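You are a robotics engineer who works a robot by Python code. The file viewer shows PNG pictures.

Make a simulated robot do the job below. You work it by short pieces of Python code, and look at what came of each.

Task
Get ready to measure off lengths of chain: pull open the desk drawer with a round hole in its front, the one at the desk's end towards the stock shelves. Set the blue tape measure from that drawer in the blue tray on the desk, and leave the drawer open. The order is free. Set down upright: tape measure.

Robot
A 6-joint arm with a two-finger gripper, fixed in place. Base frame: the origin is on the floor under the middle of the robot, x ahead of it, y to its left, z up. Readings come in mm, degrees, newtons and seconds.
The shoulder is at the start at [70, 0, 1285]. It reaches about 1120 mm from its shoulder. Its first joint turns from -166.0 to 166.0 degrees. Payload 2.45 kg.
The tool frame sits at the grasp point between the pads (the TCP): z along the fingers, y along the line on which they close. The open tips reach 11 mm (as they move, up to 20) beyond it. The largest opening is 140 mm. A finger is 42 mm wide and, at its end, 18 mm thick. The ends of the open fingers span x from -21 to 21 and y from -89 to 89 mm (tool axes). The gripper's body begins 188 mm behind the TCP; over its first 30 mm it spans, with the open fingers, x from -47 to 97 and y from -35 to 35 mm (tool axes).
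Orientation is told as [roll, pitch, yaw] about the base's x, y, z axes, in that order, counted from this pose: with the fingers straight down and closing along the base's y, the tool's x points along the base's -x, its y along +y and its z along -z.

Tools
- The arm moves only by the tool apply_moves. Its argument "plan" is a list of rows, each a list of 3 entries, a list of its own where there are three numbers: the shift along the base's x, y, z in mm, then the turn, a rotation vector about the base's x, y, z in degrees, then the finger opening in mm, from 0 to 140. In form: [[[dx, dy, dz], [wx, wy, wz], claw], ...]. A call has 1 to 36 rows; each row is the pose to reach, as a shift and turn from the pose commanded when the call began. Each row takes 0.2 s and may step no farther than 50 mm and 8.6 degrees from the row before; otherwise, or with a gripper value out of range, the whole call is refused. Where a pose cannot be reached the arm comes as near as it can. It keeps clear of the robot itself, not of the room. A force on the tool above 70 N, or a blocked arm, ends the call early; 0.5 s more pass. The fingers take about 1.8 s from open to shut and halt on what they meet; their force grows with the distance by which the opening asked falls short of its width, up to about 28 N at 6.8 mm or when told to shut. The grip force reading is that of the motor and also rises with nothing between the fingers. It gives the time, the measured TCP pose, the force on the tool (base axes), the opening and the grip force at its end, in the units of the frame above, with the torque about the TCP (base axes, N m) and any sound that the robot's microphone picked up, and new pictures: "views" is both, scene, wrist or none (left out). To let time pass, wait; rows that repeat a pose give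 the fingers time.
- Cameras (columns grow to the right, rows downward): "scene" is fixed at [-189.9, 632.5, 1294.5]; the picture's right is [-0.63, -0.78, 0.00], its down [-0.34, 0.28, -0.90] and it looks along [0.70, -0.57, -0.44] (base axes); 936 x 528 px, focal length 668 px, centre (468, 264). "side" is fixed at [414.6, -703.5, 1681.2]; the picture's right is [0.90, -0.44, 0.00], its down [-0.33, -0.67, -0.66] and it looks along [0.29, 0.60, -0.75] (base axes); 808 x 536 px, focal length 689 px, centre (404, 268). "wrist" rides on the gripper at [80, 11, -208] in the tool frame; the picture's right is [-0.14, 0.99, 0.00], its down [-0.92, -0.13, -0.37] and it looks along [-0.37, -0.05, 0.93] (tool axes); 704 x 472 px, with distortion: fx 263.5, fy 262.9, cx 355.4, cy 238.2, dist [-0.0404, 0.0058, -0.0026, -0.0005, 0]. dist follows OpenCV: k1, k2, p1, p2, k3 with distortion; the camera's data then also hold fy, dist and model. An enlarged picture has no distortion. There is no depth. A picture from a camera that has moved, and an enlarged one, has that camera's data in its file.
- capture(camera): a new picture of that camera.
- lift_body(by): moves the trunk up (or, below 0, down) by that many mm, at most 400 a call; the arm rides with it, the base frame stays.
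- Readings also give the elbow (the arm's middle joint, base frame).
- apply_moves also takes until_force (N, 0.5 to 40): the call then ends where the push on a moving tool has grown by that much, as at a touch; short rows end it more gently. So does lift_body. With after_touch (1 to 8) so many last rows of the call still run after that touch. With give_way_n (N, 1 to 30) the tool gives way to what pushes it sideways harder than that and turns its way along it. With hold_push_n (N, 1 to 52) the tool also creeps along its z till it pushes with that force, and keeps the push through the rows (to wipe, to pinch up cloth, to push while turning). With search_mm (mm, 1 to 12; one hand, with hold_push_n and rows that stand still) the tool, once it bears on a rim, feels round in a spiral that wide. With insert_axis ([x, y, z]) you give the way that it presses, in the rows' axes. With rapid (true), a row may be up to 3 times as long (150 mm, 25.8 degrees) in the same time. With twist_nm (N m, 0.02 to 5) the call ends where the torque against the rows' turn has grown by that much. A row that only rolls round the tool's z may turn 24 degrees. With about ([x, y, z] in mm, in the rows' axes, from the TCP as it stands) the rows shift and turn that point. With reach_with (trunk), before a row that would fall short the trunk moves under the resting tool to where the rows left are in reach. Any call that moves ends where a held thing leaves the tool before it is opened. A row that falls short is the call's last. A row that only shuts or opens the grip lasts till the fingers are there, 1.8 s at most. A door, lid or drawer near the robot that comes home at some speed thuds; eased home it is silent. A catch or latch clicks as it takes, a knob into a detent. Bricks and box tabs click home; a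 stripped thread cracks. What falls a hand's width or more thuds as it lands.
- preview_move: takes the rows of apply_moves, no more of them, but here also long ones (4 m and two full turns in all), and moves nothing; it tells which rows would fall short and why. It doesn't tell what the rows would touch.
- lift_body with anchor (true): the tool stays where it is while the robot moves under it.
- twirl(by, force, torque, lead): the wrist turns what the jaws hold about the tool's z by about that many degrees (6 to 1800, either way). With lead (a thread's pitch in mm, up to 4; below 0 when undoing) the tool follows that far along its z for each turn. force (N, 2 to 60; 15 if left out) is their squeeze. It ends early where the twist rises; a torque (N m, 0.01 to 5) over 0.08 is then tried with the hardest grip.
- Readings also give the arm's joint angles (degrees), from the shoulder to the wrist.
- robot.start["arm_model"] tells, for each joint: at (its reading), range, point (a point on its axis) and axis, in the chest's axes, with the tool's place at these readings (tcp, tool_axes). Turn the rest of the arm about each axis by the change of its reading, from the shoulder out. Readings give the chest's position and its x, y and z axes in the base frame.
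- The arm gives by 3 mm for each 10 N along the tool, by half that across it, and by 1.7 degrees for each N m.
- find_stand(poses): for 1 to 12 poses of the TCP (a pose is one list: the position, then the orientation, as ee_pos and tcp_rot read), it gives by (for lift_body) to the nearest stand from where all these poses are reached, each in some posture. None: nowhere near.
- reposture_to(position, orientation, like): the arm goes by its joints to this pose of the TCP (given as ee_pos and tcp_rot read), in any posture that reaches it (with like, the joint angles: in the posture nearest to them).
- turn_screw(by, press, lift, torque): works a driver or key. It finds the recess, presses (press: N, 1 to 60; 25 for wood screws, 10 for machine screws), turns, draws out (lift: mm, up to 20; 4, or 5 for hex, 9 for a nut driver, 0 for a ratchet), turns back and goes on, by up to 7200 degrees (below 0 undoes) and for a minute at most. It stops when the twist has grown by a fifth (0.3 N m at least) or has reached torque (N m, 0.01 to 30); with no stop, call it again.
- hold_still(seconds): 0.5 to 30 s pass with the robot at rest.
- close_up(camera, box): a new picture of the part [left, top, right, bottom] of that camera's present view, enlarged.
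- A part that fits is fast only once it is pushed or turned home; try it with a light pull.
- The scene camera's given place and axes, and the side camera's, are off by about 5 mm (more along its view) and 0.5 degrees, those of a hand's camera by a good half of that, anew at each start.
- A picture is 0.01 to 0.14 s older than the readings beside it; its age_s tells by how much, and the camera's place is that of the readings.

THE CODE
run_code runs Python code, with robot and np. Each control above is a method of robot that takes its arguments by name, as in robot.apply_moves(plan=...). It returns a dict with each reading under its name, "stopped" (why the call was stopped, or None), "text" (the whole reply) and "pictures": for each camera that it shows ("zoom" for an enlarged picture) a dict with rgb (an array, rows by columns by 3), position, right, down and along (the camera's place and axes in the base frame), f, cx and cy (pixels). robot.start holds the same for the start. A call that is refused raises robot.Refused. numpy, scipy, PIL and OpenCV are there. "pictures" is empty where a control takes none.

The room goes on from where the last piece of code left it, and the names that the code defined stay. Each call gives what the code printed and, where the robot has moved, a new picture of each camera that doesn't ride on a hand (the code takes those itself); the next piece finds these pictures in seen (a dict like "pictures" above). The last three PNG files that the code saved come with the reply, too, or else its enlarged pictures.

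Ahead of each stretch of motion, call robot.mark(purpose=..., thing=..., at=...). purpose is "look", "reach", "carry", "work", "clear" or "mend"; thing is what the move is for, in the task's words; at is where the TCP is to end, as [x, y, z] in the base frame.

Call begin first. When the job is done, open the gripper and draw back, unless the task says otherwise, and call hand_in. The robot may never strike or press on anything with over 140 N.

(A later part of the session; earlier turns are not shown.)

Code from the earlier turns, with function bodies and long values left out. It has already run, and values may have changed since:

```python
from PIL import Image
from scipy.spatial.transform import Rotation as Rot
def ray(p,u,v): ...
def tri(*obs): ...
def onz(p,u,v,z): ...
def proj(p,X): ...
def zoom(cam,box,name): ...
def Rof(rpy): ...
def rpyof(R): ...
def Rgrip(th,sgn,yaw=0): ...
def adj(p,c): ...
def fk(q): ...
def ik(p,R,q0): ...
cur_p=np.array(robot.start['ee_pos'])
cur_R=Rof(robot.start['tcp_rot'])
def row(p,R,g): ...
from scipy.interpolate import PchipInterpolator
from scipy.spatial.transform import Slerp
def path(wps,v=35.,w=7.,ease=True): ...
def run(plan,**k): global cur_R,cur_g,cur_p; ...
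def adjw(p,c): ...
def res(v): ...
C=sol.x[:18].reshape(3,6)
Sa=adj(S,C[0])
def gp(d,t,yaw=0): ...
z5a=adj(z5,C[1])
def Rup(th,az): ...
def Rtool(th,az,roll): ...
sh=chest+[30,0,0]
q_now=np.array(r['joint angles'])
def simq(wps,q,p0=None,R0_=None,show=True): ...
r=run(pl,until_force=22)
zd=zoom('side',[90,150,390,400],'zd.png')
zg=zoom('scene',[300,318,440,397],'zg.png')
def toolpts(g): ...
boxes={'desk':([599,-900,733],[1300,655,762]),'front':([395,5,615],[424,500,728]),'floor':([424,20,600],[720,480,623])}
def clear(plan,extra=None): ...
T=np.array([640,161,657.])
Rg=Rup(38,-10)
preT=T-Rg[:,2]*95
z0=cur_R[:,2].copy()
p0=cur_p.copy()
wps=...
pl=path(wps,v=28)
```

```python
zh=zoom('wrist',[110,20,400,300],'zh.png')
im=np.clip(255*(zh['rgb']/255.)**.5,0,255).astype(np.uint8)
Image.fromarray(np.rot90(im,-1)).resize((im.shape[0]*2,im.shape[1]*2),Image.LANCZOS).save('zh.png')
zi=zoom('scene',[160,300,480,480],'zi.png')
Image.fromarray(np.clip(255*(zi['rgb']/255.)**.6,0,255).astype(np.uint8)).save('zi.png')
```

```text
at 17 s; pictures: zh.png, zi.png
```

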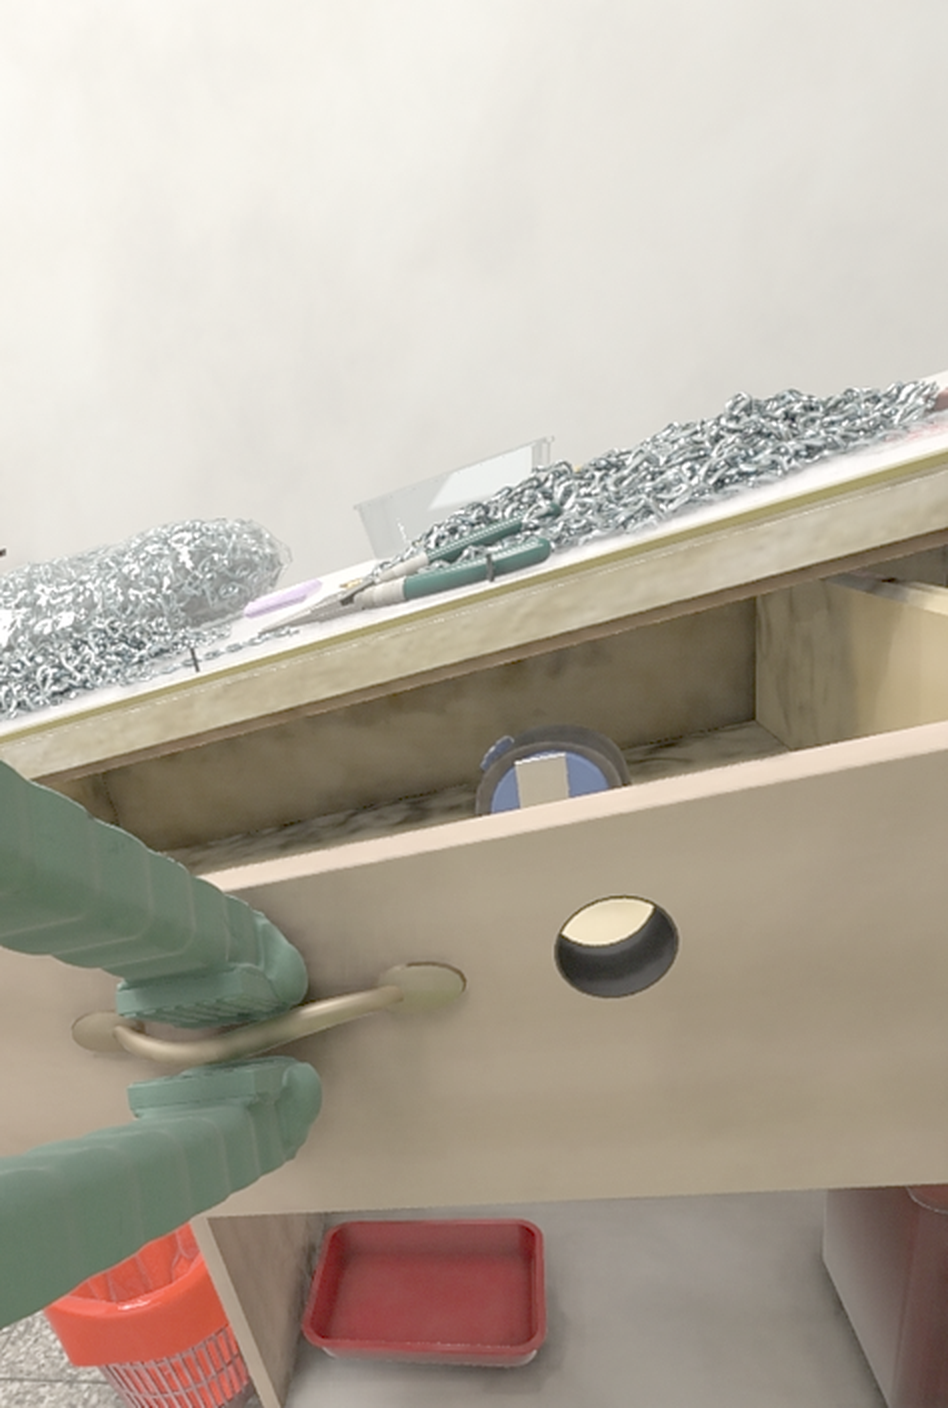

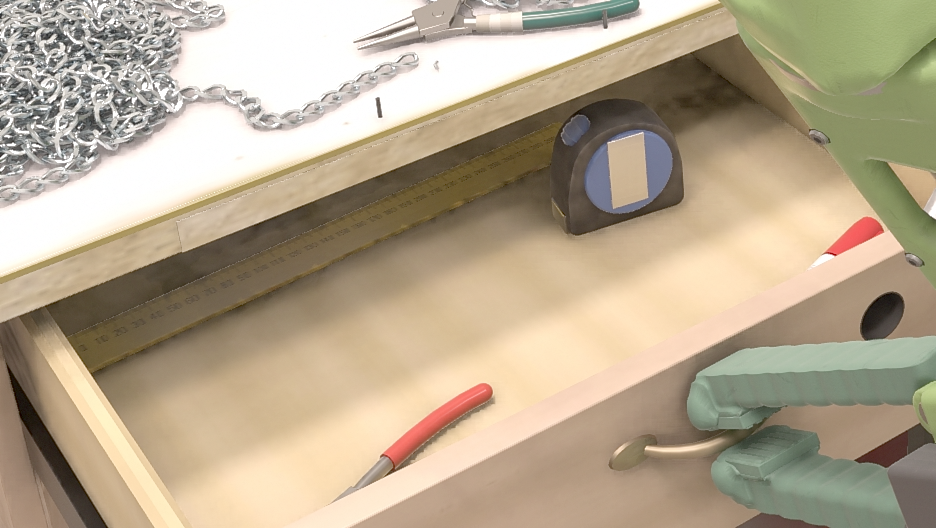

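```python
zha=adjw(zh,C[2]);zga=adj(zg,C[0]);Hh=zh['rgb'].shape[0]
uv=lambda U,V:(V/2,Hh-U/2)
def onx(p,u,v,x):
    o,d=ray(p,u,v);return (o+d*(x-o[0])/d[0]).round(1)
print('clip TL',tri((zga,453,204),(zha,*uv(515,761))),'clip TR',tri((zga,535,180),(zha,*uv(564,754))),'button',tri((zga,379,175),(zha,*uv(497,752))))
print('back corner',onz(zha,*uv(755,720),623))
print('edge low',onx(zha,*uv(560,623),599),'rail low',onx(zha,*uv(560,641),613),'edge top',onx(zha,*uv(560,566),599))
print('tape',onz(zga,365,421,623),onz(zga,629,339,623),onz(zga,325,365,623))
```

```text
clip TL (array([621.5, 174.7, 683.5]), [0.8, 0.8]) clip TR (array([618.2, 153.3, 682.8]), [0.4, 0.4]) button (array([643.6, 182.3, 684. ]), [0.9, 0.9])
back corner [819.6  31.6 623. ]
edge low [599.  150.5 741. ] rail low [613.  150.3 732.1] edge top [599.  148.5 761.6]
tape [631.6 199.2 623. ] [618.9 128.6 623. ] [658.6 194.9 623. ]
at 17 s; pictures: none, as the robot has not moved
```

```python
boxes['desk']=([599,-900,736],[1300,655,762]);boxes['rail']=([612,-900,729],[660,520,740])
T=np.array([639,161,657.]);preT=np.array([548,177,700.])
wps=[(p0-z0*14,Rgrip(37,-1),19),(p0-z0*32+[0,0,3],Rgrip(44,-1),24),([338,252,760],Rtool(52,0,80),32),([385,232,797],Rtool(50,-4,55),50),([470,192,780],Rtool(41,-9,15),80),(preT,Rg,96)]
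cur_g=16
pl=path(wps,v=28);pv=robot.preview_move(plan=pl)['text'];cl=[clear([x])['front'][0] for x in pl];print(pv,cl,clear(pl))
assert pv.startswith('every') and min(cl[3:])>14 and clear(pl)['desk'][0]>14
robot.mark(purpose='clear',thing='handle of the desk drawer',at=[338,252,760])
r=run([row(cur_p,cur_R,16)])
robot.mark(purpose='reach',thing='blue tape measure',at=T.tolist())
r=run(pl,views='wrist');pw3=r['pictures']['wrist'];Image.fromarray(pw3['rgb']).save('w3.png')
c=proj(pw3,T);print(c)
zj=zoom('wrist',[int(c[0]-105),int(c[1]-70),int(c[0]+105),int(c[1]+70)],'zj.png')
Image.fromarray(np.clip(255*(zj['rgb']/255.)**.6,0,255).astype(np.uint8)).save('zj.png')
zk=zoom('scene',[300,318,440,397],'zk.png')
```

```text
every row is in reach [3.1, 14.2, 18.5, 35.6, 47.0, 51.2, 45.4, 36.5, 25.5, 18.2, 16.4, 16.1, 28.1, 38.2, 43.3, 41.1, 37.7, 35.5] {'desk': (27.4, 16), 'front': (3.1, 0), 'floor': (50.7, 17), 'rail': (34.6, 17)}
1 rows; time: 18.6
ee_pos: [369.3, 255.9, 694.3]
tcp_rot: [-57.6, 0.8, 90.7]
force: [-2.8, -0.6, 1.1]
mean force: [-0.98, -0.08, -0.07]
moment: [0.04, 0.01, 0.01]
gripper_width: 15.9
finger_force: 0.0
joint angles: [-83.4, 93.6, 0.0, 116.2, -112.8, 65.4, 121.9]
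elbow: [118.3, 412.3, 1218.2]
joints allow a turn about the tool's z of: [50.0, -290.0]
trunk travel left (down, up): [-95.0, 135.0]
chest position: [40.7, -1.1, 1285.5]
chest axes: [[1.0, 0.0, 0.0001], [0.0, 1.0, 0.0], [-0.0001, 0.0, 1.0]]
18 rows; time: 22.7
ee_pos: [548.5, 177.2, 700.8]
tcp_rot: [0.4, 51.9, 170.1]
force: [0.1, 0.5, -0.5]
moment: [-0.03, -0.01, 0.02]
gripper_width: 94.4
finger_force: 0.0
joint angles: [-43.9, 86.6, 0.0, 114.0, -135.4, 65.5, 17.9]
elbow: [373.0, 289.0, 1271.7]
joints allow a turn about the tool's z of: [150.0, -190.0]
trunk travel left (down, up): [-95.0, 135.0]
chest position: [40.8, -1.1, 1285.6]
chest axes: [[1.0, -0.0001, 0.0001], [0.0001, 1.0, 0.0], [-0.0001, 0.0, 1.0]]
[353.6 186.2]
at 23 s; pictures: scene, side, w3.png, zj.png, zk.png
```

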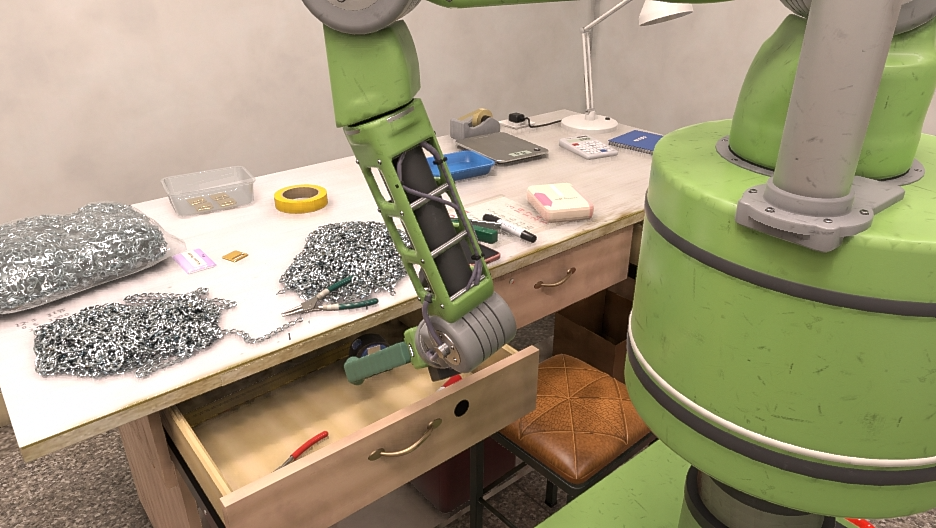

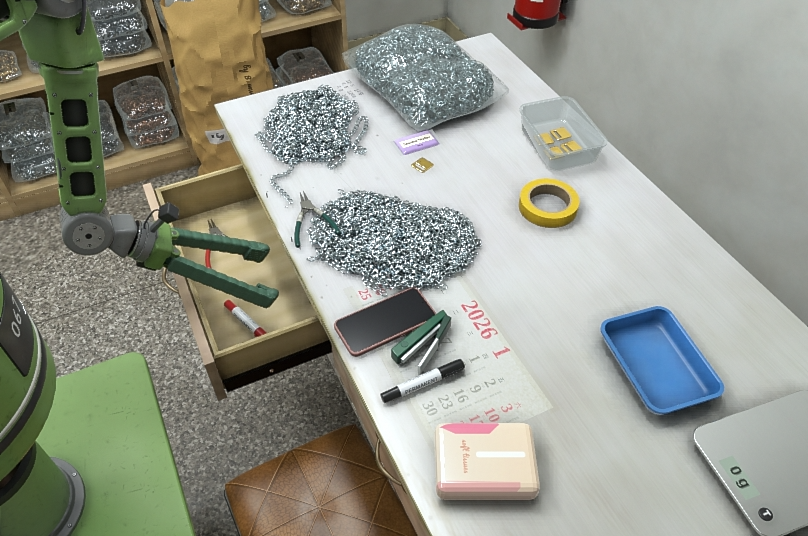

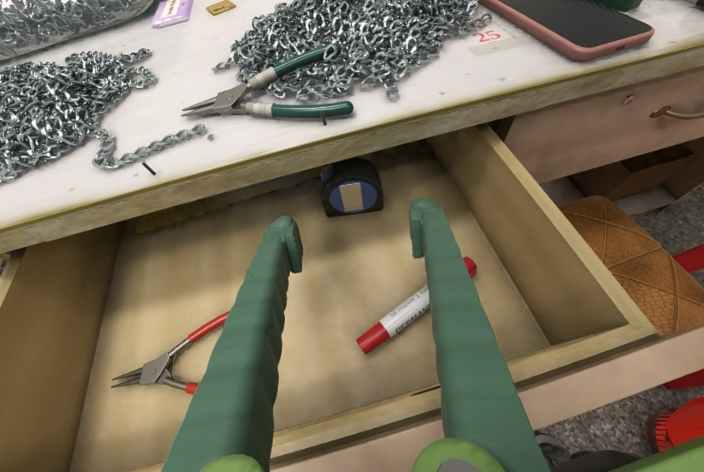

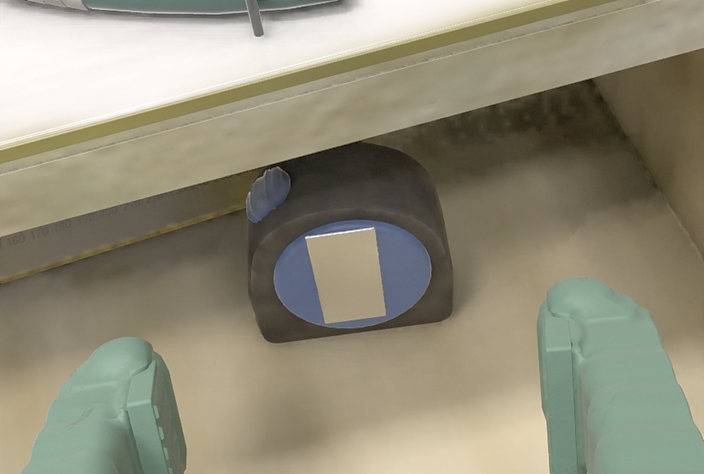

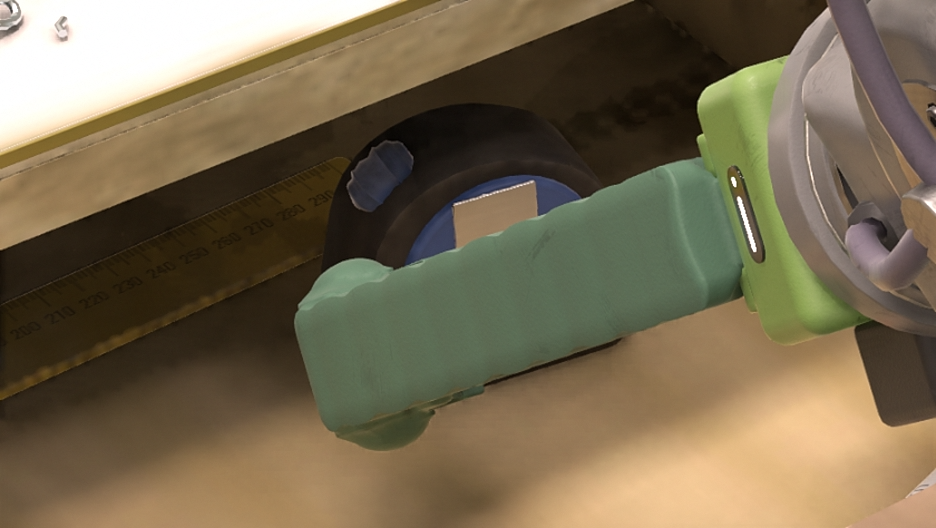

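```python
zja=adjw(zj,C[2])
for a,b in[((453,204),(305,237)),((535,180),(374,227)),((465,355),(326,323)),((545,330),(385,316)),((379,175),(268,194)),((501,270),(353,274))]:
    print(tri((zga,*a),(zja,*b)))
print(tri((zha,*uv(515,761)),(zja,305,237)),tri((zha,*uv(564,754)),(zja,374,227)))
for z in(620,624,628):print(z,onz(zja,265,343,z),onz(zja,452,319,z),onz(zga,365,421,z),onz(zga,629,339,z))
print('pin2',onz(zja,260,36,761))
zl=zoom('side',[100,180,300,313],'zl.png')
zm=zoom('scene',[380,300,520,400],'zm.png')
```

```text
(array([616.6, 179. , 688. ]), [1.3, 1.3])
(array([612.9, 157.9, 688. ]), [1.5, 1.5])
(array([617.5, 178.6, 642.4]), [1.3, 1.3])
(array([612.8, 158.2, 643.2]), [1.4, 1.4])
(array([638.4, 186.3, 688.2]), [1.0, 1.0])
(array([619.2, 165.9, 661.5]), [1.6, 1.6])
(array([622.3, 176.7, 683.8]), [2.6, 2.6]) (array([620.1, 155.3, 682.2]), [2.3, 2.3])
620 [634.3 202.8 620. ] [621.4 132.6 620. ] [635.3 197.3 620. ] [622.6 126.4 620. ]
624 [631.3 202.6 624. ] [618.6 133.4 624. ] [630.4 199.8 624. ] [617.7 129.4 624. ]
628 [628.3 202.4 628. ] [615.8 134.2 628. ] [625.5 202.4 628. ] [612.9 132.4 628. ]
pin2 [614.5 179.  761. ]
at 23 s; pictures: zl.png, zm.png
```

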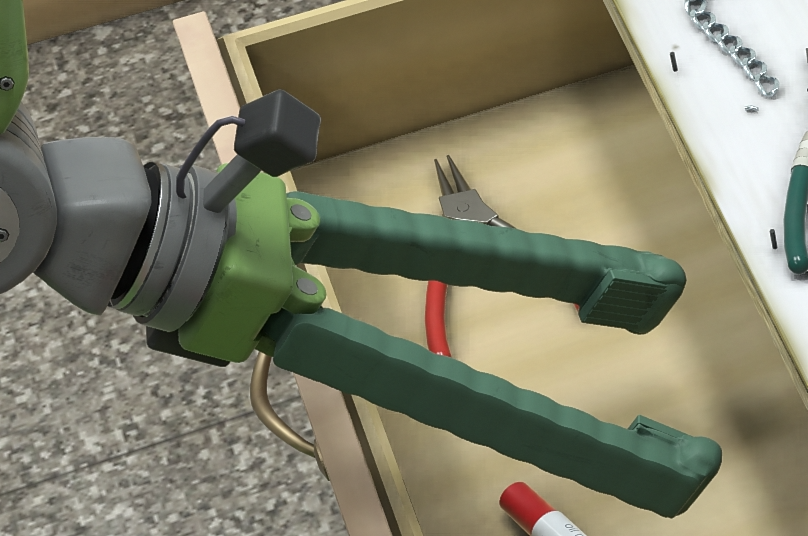

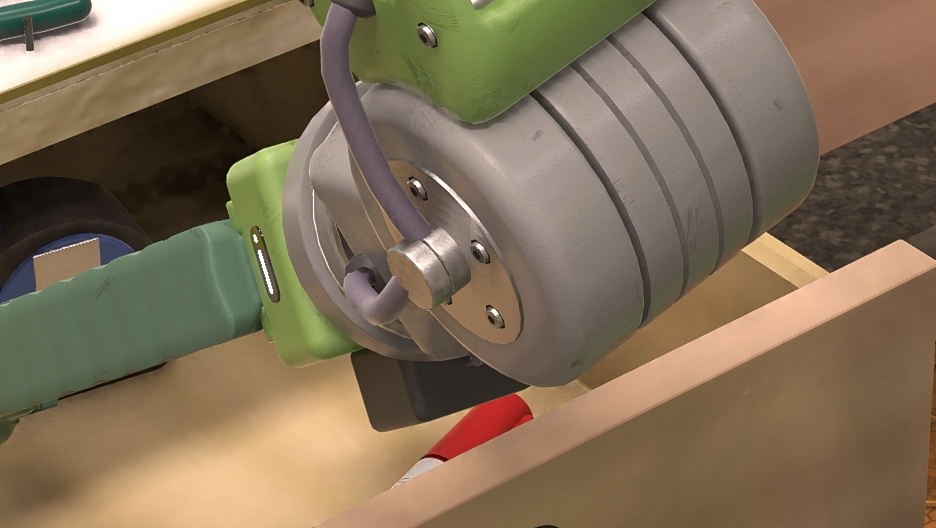

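```python
pe=np.array(r['ee_pos']);Re=Rof(r['tcp_rot'])
def ontool(p,u,v,y):
    o,d=ray(p,u,v);o=Re.T@(o-pe);d=Re.T@d;return (o+d*(y-o[1])/d[1]).round(0)
for y in(10,20):
    print([ontool(adj(zm,C[0]),*a,y) for a in[(377,430),(525,388)]],[ontool(adj(zl,C[1]),*a,-y) for a in[(228,365),(148,345),(105,312)]])
boxes['floor']=([424,20,600],[820,480,627])
T=np.array([635.5,164.5,657.]);Rg=Rup(38,-10.3)
pl=path([(T+[-42,7.6,17],Rg,94),(T,Rg,92)],v=16);print(len(pl),clear(pl),robot.preview_move(plan=pl)['text'])
```

```text
[array([ -50.,   10., -124.]), array([ -49.,   10., -229.])] [array([ -71.,  -10., -175.]), array([ -71.,  -10., -211.]), array([ -59.,  -10., -235.])]
[array([-50.,  20., -97.]), array([ -49.,   20., -205.])] [array([ -80.,  -20., -171.]), array([ -81.,  -20., -207.]), array([ -68.,  -20., -231.])]
9 {'desk': (19.0, 8), 'front': (18.3, 5), 'floor': (3.5, 8), 'rail': (21.2, 8)} every row is in reach
at 23 s; pictures: scene, side
```

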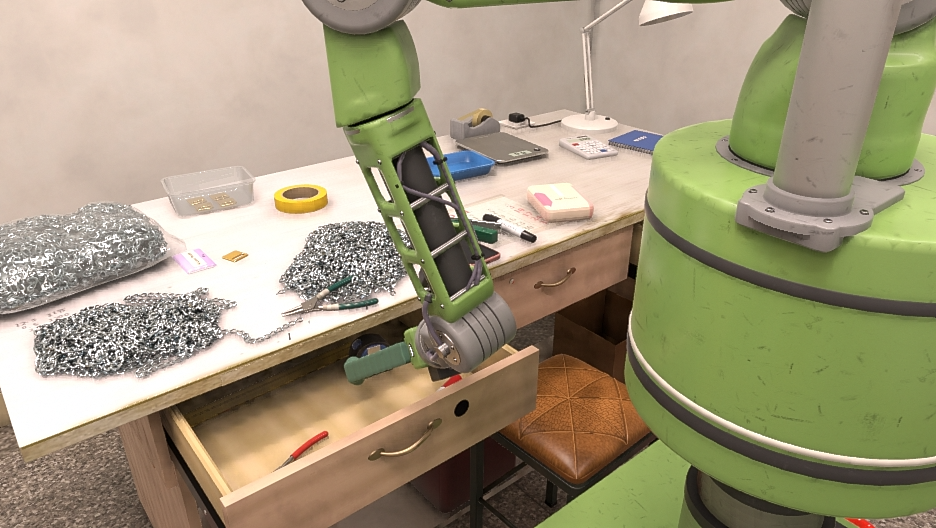

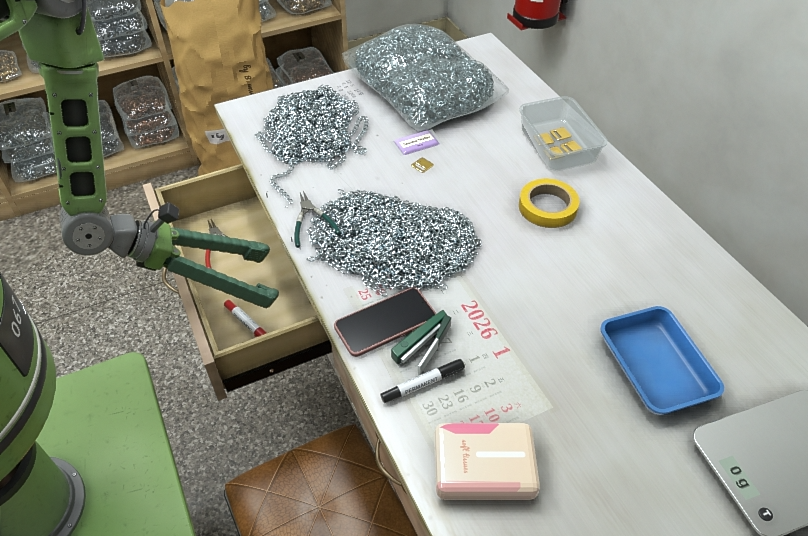

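```python
pl=path([(T+[-42,7.6,20],Rg,95),(T,Rg,95)],v=16);print(clear(pl))
r=run(pl,until_force=7)
if not r['stopped']:
    r=run([row(cur_p,cur_R,50)]*2,views='wrist');Image.fromarray(r['pictures']['wrist']['rgb']).save('w4.png')
zk=zoom('scene',[310,310,490,412],'zk.png')
Image.fromarray(np.clip(255*(zk['rgb']/255.)**.7,0,255).astype(np.uint8)).save('zk.png')
```

```text
{'desk': (18.9, 8), 'front': (20.4, 5), 'floor': (3.7, 8), 'rail': (21.1, 8)}
9 rows; time: 27.1
ee_pos: [636.8, 163.9, 656.2]
tcp_rot: [0.2, 51.9, 170.1]
force: [0.5, 0.6, 0.4]
moment: [0.0, 0.03, -0.02]
gripper_width: 94.4
finger_force: 0.0
joint angles: [-33.2, 91.0, 0.0, 100.1, -141.5, 60.3, 8.5]
elbow: [418.0, 227.3, 1241.5]
joints allow a turn about the tool's z of: [160.0, -180.0]
trunk travel left (down, up): [-95.0, 135.0]
chest position: [40.8, -1.2, 1285.5]
chest axes: [[1.0, 0.0, 0.0], [0.0, 1.0, 0.0001], [0.0, -0.0001, 1.0]]
2 rows; time: 28.4
ee_pos: [636.8, 163.8, 656.1]
tcp_rot: [0.2, 51.9, 170.1]
force: [-0.2, 0.2, -0.2]
mean force: [-0.01, -0.17, 0.0]
moment: [-0.04, 0.02, -0.03]
gripper_width: 72.1
finger_force: 28.1
joint angles: [-33.2, 91.0, 0.0, 100.1, -141.5, 60.4, 8.5]
elbow: [418.0, 227.3, 1241.5]
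joints allow a turn about the tool's z of: [160.0, -180.0]
trunk travel left (down, up): [-95.0, 135.0]
chest position: [40.8, -1.1, 1285.5]
chest axes: [[1.0, 0.0, 0.0], [0.0, 1.0, 0.0], [0.0, 0.0, 1.0]]
at 28 s; pictures: scene, side, w4.png, zk.png
```

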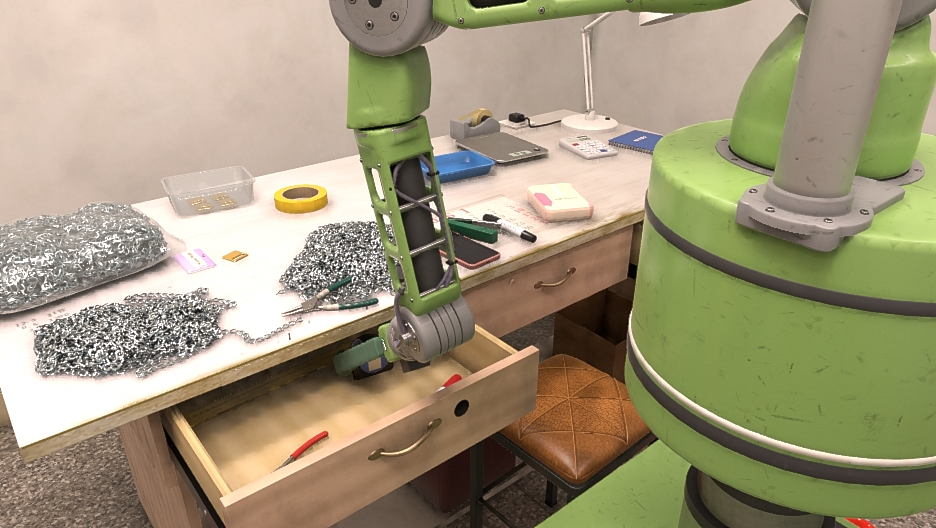

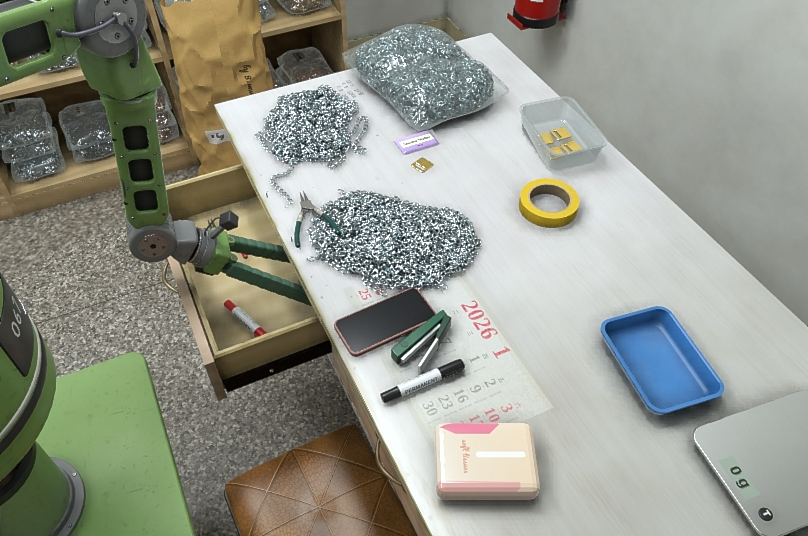

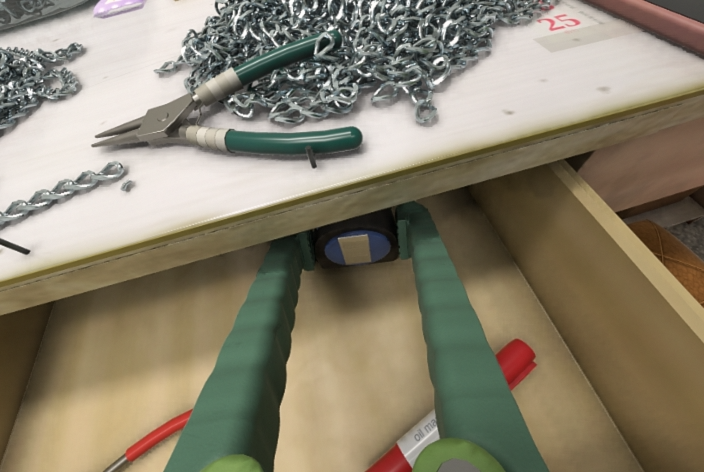

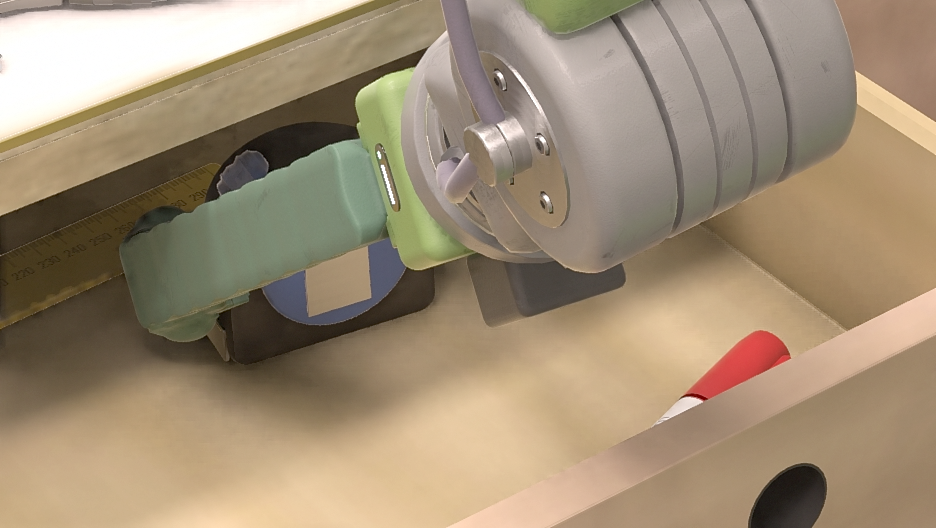

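```python
Rz=Rot.from_euler('z',-10.3,degrees=True).as_matrix()
prof=[(35*np.cos(a),6+36*np.sin(a)) for a in np.linspace(0,np.pi,13)]+[(-35,-30),(0,-30),(35,-30)]
tape=np.array([Rg.T@Rz@[x,y,z] for x in(-22,-10,0,10,19) for y,z in prof])
Rp=Rup(38,-25);HOV=np.array([1032,-327,896.])
w1=[(T+[-10,2,12],Rg,50),([590,173,674],Rg,50),([553,179,686],Rg,50),([535,172,760],Rg,50),([552,128,860],Rup(38,-12),50),([760,-110,903],Rup(38,-23),50),(HOV,Rp,50)]
def path_v(wps,vs):
    P=np.array([cur_p]+[np.array(a[0],float) for a in wps]);Rs=Rot.from_matrix([cur_R]+[a[1] for a in wps]);Gs=[cur_g]+[a[2] for a in wps]
    t=np.r_[0,np.cumsum(np.linalg.norm(np.diff(P,axis=0),axis=1))];pi=PchipInterpolator(t,P);sl=Slerp(t,Rs)
    s=0;ss=[]
    while s<t[-1]:s+=min(np.interp(s,t,vs),max(6,(t[-1]-s)*.45));ss.append(s)
    ss=np.clip(np.array(ss)*t[-1]/ss[-1],0,t[-1])
    return [row(pi(s),sl(s).as_matrix(),round(float(np.interp(s,t,Gs)),1)) for s in ss]
pl=path_v(w1,[7,14,20,24,34,42,44,22]);print(len(pl),clear(pl,tape),robot.preview_move(plan=pl)['text'])
q=np.array(r['joint angles'])
for d,w_,g in pl:
    q=ik(cur_p+d,Rot.from_rotvec(w_,degrees=True).as_matrix()@cur_R,q);print((cur_p+d).round(0),q.round(0))
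print(robot.preview_move(plan=[row(*a) for a in w1]+[row(HOV+[3,-3,-14],Rp,50)])['text'])
```

```text
33 {'desk': (16.6, 1), 'front': (23.3, 2), 'floor': (6.6, 0), 'rail': (13.7, 3)} every row is in reach
[631. 165. 664.] [ -34.   90.    0.  102. -141.   61.    9.]
[625. 167. 669.] [ -35.   89.    0.  103. -140.   61.   10.]
[612. 169. 672.] [ -36.   89.    0.  105. -140.   62.   11.]
[594. 172. 673.] [ -38.   89.   -0.  106. -138.   63.   13.]
[574. 176. 677.] [ -41.   89.   -0.  109. -137.   64.   15.]
[555. 179. 685.] [ -44.   88.   -0.  111. -135.   65.   17.]
[545. 178. 700.] [ -45.   87.   -0.  114. -135.   65.   19.]
[538. 176. 728.] [ -45.   83.   -0.  119. -135.   66.   20.]
[535. 172. 761.] [ -45.   79.   -0.  124. -135.   66.   20.]
[537. 163. 797.] [ -44.   74.   -0.  128. -135.   66.   19.]
[543. 148. 835.] [ -41.   68.   -0.  133. -137.   66.   18.]
[552. 128. 860.] [ -38.   64.   -0.  136. -139.   66.   17.]
[565. 105. 870.] [ -33.   62.   -0.  137. -141.   66.   15.]
[586.  76. 879.] [ -28.   61.   -0.  137. -144.   65.   13.]
[613.  44. 887.] [ -21.   59.   -0.  135. -148.   64.   10.]
[644.   9. 893.] [ -15.   57.   -0.  133. -151.   61.    6.]
[677. -27. 898.] [  -9.   57.   -0.  129. -154.   57.    3.]
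[711. -62. 901.] [  -4.   56.   -0.  124. -155.   52.    0.]
[745. -95. 903.] [  -0.   57.   -0.  119. -156.   48.   -2.]
[ 776. -125.  903.] [   3.   58.   -0.  113. -157.   43.   -5.]
[ 807. -154.  903.] [   6.   59.   -0.  107. -158.   39.   -6.]
[ 837. -180.  903.] [   8.   61.   -0.  101. -159.   35.   -8.]
[ 865. -203.  903.] [  10.   63.   -0.   95. -158.   31.  -10.]
[ 892. -225.  902.] [  12.   65.   -0.   88. -158.   26.  -13.]
[ 918. -245.  901.] [  13.   68.   -0.   81. -156.   22.  -16.]
[ 942. -264.  901.] [  14.   70.   -0.   74. -152.   18.  -20.]
[ 965. -281.  900.] [  15.   73.   -0.   67. -146.   14.  -27.]
[ 987. -297.  899.] [  15.   77.   -0.   58. -133.   10.  -41.]
[1006. -309.  898.] [  16.   81.   -0.   50. -108.    7.  -66.]
[1016. -316.  897.] [ 16.  83.  -0.  45. -84.   7. -91.]
[1022. -320.  897.] [  16.   85.   -0.   41.  -69.    7. -106.]
[1027. -324.  896.] [  17.   86.   -0.   38.  -56.    8. -119.]
[1032. -327.  896.] [  17.   88.   -0.   34.  -45.    9. -130.]
every row is in reach
at 28 s; pictures: scene, side
```

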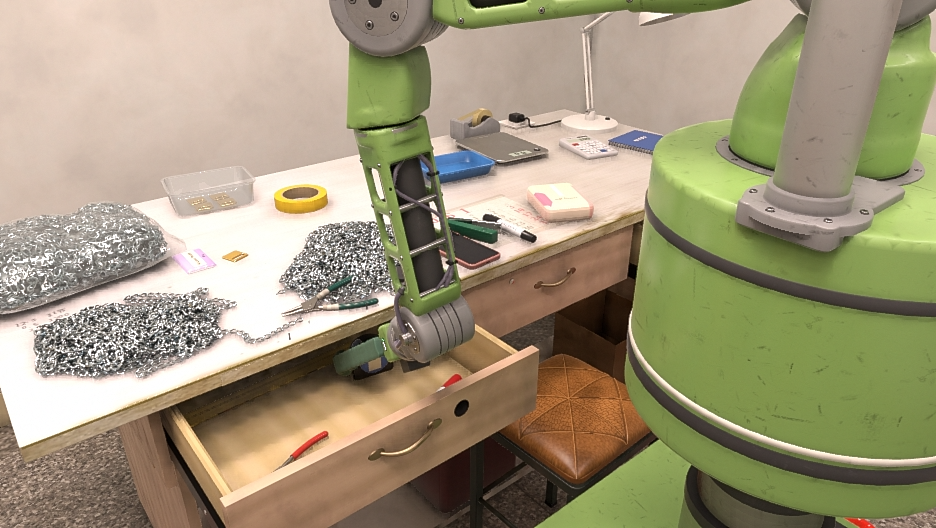

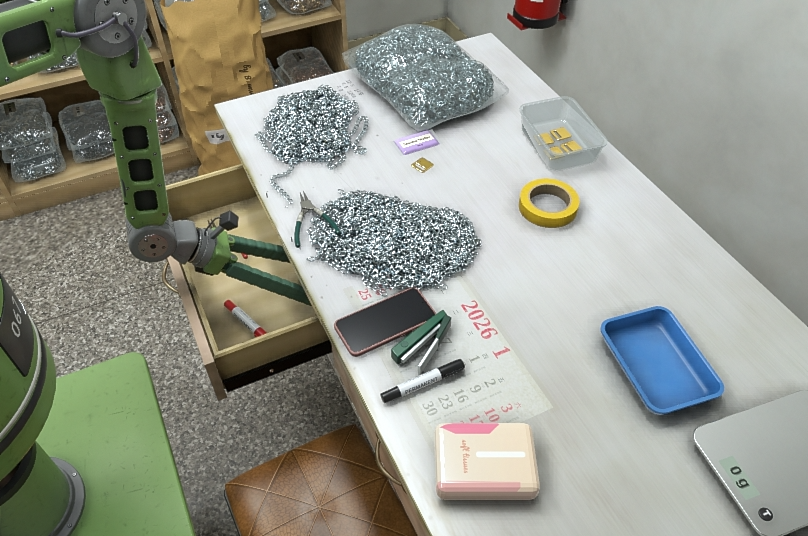

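```python
Rp=Rup(38,-26);HOV=np.array([1031,-325,896.])
w1[5]=([760,-110,903],Rup(38,-25),50);w1[6]=(HOV,Rp,50)
pl=path_v(w1,[7,14,20,24,34,42,44,18]);pv=robot.preview_move(plan=pl)['text'];print(len(pl),pv);assert pv.startswith('every')
robot.mark(purpose='carry',thing='blue tape measure',at=[1031,-325,793])
r=run(pl,views='wrist');pw5=r['pictures']['wrist'];Image.fromarray(pw5['rgb']).save('w5.png')
zn=zoom('scene',[385,80,565,200],'zn.png')
zo=zoom('side',[550,260,790,420],'zo.png')
```

```text
33 every row is in reach
33 rows; time: 35.5
ee_pos: [1031.9, -324.4, 894.4]
tcp_rot: [0.5, 51.8, 154.2]
force: [-1.1, -0.7, -3.7]
moment: [0.0, -0.01, 0.0]
gripper_width: 72.1
finger_force: 27.3
joint angles: [16.1, 88.1, 0.0, 33.2, -48.5, 10.9, -126.0]
elbow: [469.1, -116.4, 1259.4]
joints allow a turn about the tool's z of: [300.0, -50.0]
trunk travel left (down, up): [-95.0, 135.0]
chest position: [41.0, -1.1, 1285.5]
chest axes: [[1.0, 0.0, -0.0002], [0.0, 1.0, 0.0], [0.0002, 0.0, 1.0]]
at 35 s; pictures: scene, side, w5.png, zn.png, zo.png
```

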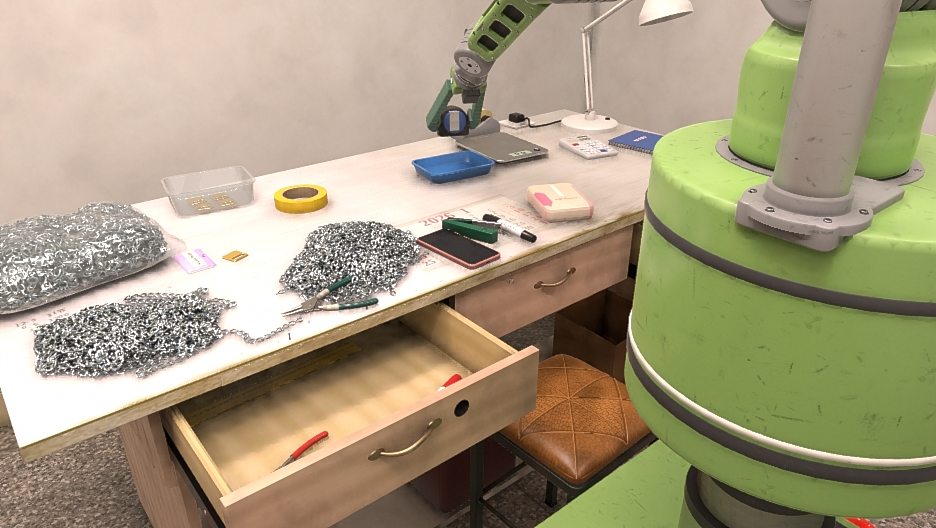

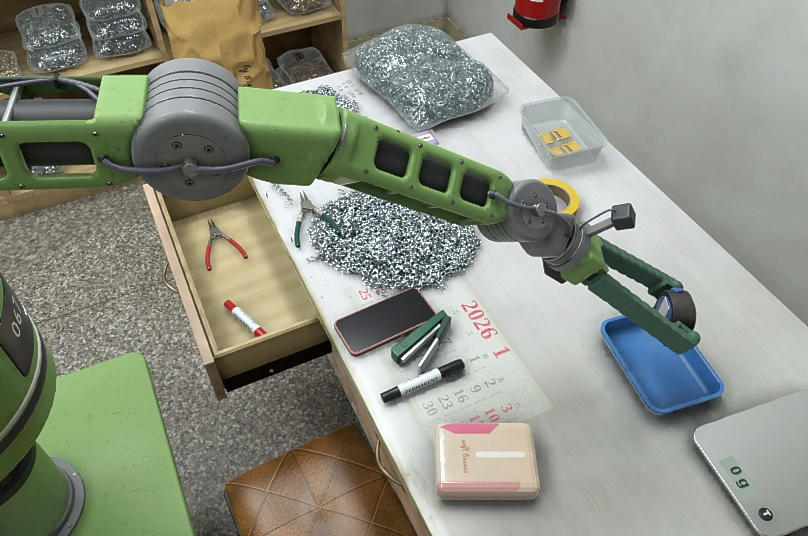

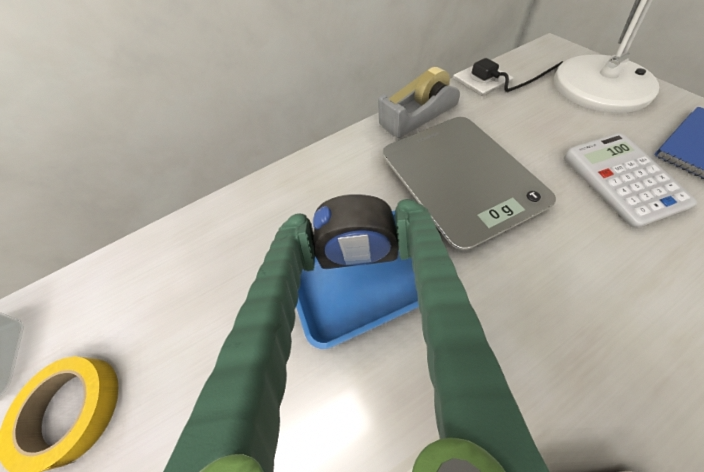

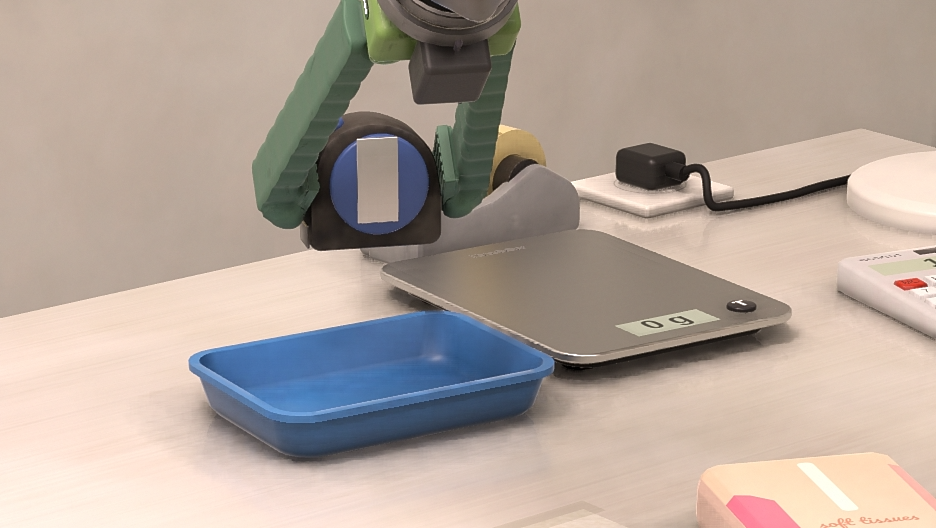

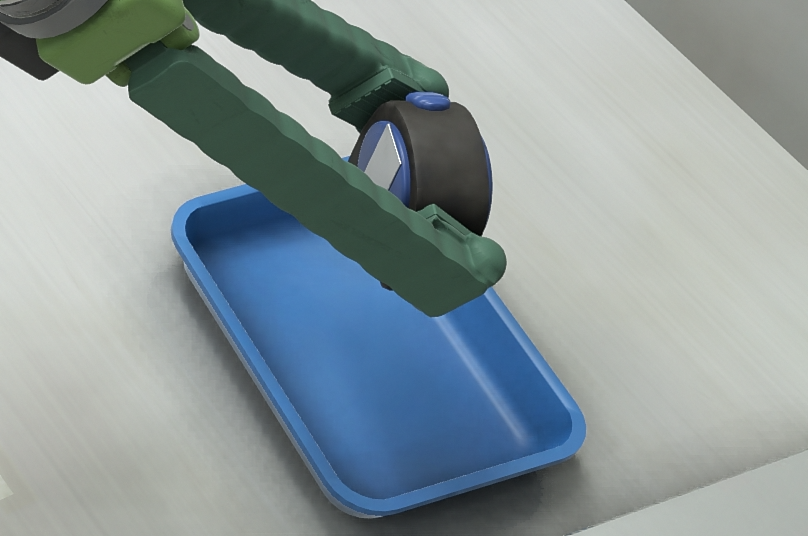

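```python
pa=adjw(pw5,C[2])
cn=tri((pa,315,346),(z5a,140,113));print(cn,onz(pa,330,346,793),onz(pa,418,307,793),onz(pa,298,310,793))
e=onz(pa,418,307,793)
assert abs(e[0]-(986+(e[1]+233)*0.16))<10 and abs(cn[0][2]-793)<9
r=robot.lift_body(by=-95,until_force=4);print(r['text'])
cur_p=cur_p+[0,0,r['chest position'][2]-1285.5]
zn=zoom('scene',[395,115,525,195],'zn.png')
zo=zoom('side',[570,290,760,421],'zo.png')
zp=zoom('wrist',[250,150,470,310],'zp.png')
```

```text
(array([ 995.1, -240.2,  796.1]), [0.0, 0.0]) [ 987.3 -253.6  793. ] [ 970.9 -356.2  793. ] [1041.3 -240.5  793. ]
time: 42.0
ee_pos: [1031.8, -325.5, 800.2]
tcp_rot: [0.3, 51.8, 154.1]
force: [0.5, -0.2, -2.3]
moment: [0.01, 0.03, -0.02]
gripper_width: 72.1
finger_force: 28.7
joint angles: [16.1, 88.6, 0.0, 32.5, -47.8, 11.0, -126.7]
elbow: [470.7, -116.7, 1162.6]
trunk travel left (down, up): [0.0, 230.0]
chest position: [40.1, -0.6, 1191.2]
chest axes: [[1.0, 0.0, -0.0003], [0.0, 1.0, 0.0001], [0.0003, -0.0001, 1.0]]
at 42 s; pictures: scene, side, zn.png, zo.png, zp.png
```

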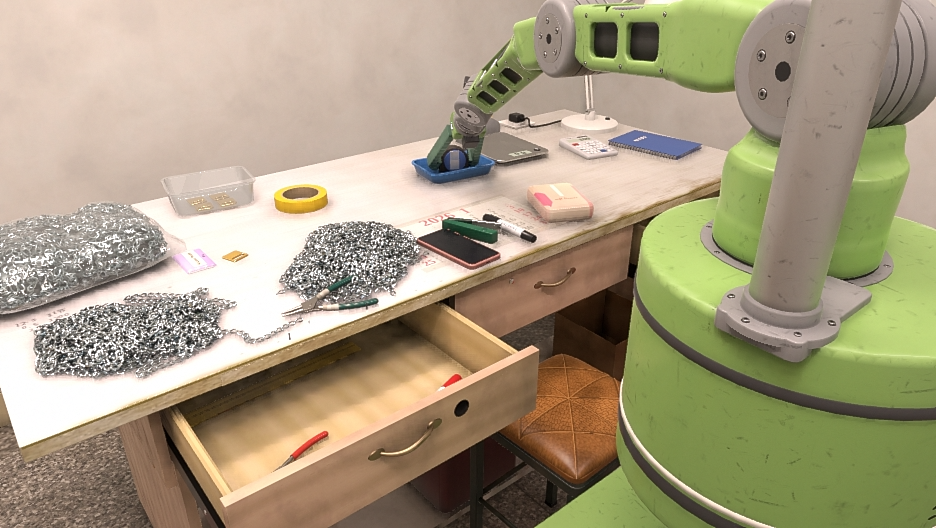

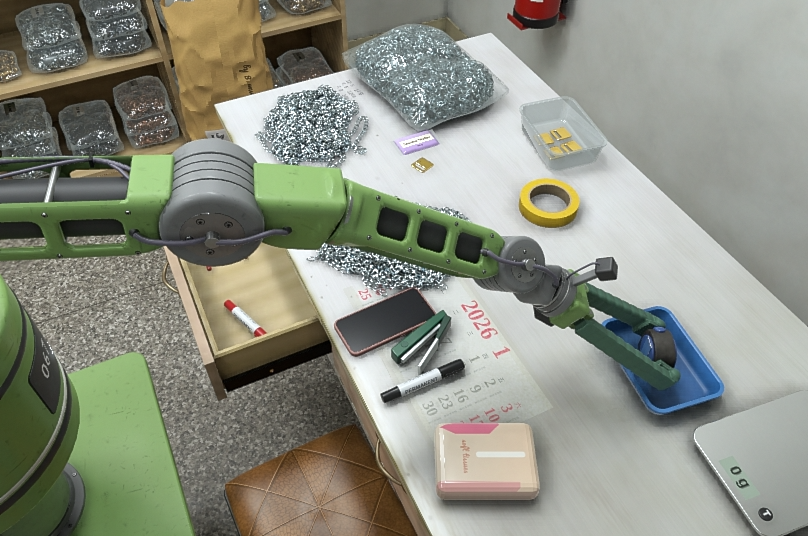

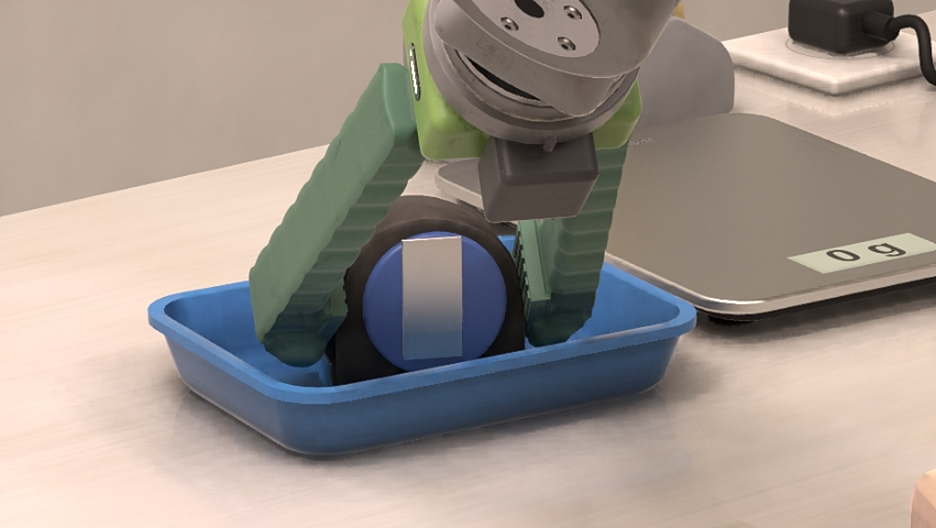

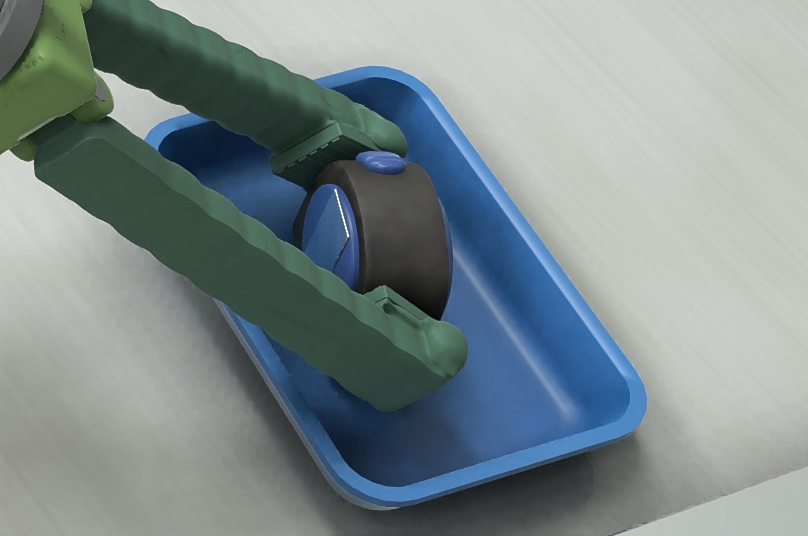

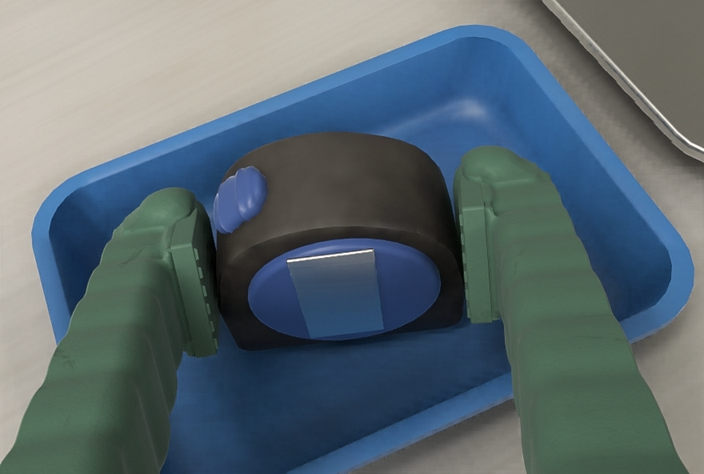

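```python
pl=[[[0,0,-1.5*i],[0,0,0],50] for i in range(1,10)];print(robot.preview_move(plan=pl)['text'])
r=run(pl,until_force=3.5)
zo=zoom('side',[570,290,760,421],'zo.png')
zp=zoom('wrist',[250,150,470,310],'zp.png')
```

```text
every row is in reach
9 rows; time: 43.2
ee_pos: [1032.0, -324.1, 798.8]
tcp_rot: [0.4, 51.9, 154.1]
force: [-0.7, -0.5, -1.9]
moment: [0.04, -0.02, 0.01]
gripper_width: 72.1
finger_force: 28.4
joint angles: [16.1, 88.7, 0.0, 32.4, -47.5, 11.0, -126.9]
elbow: [471.1, -115.7, 1162.1]
joints allow a turn about the tool's z of: [300.0, -50.0]
trunk travel left (down, up): [-2.0, 228.0]
chest position: [40.0, -0.6, 1191.2]
chest axes: [[1.0, 0.0, -0.0001], [0.0, 1.0, 0.0001], [0.0001, -0.0001, 1.0]]
stopped in row 4: the force on the tool changed by as much as was asked; the commanded pose now lies on the row's line, as far along as the tool got
at 43 s; pictures: scene, side, zo.png, zp.png
```

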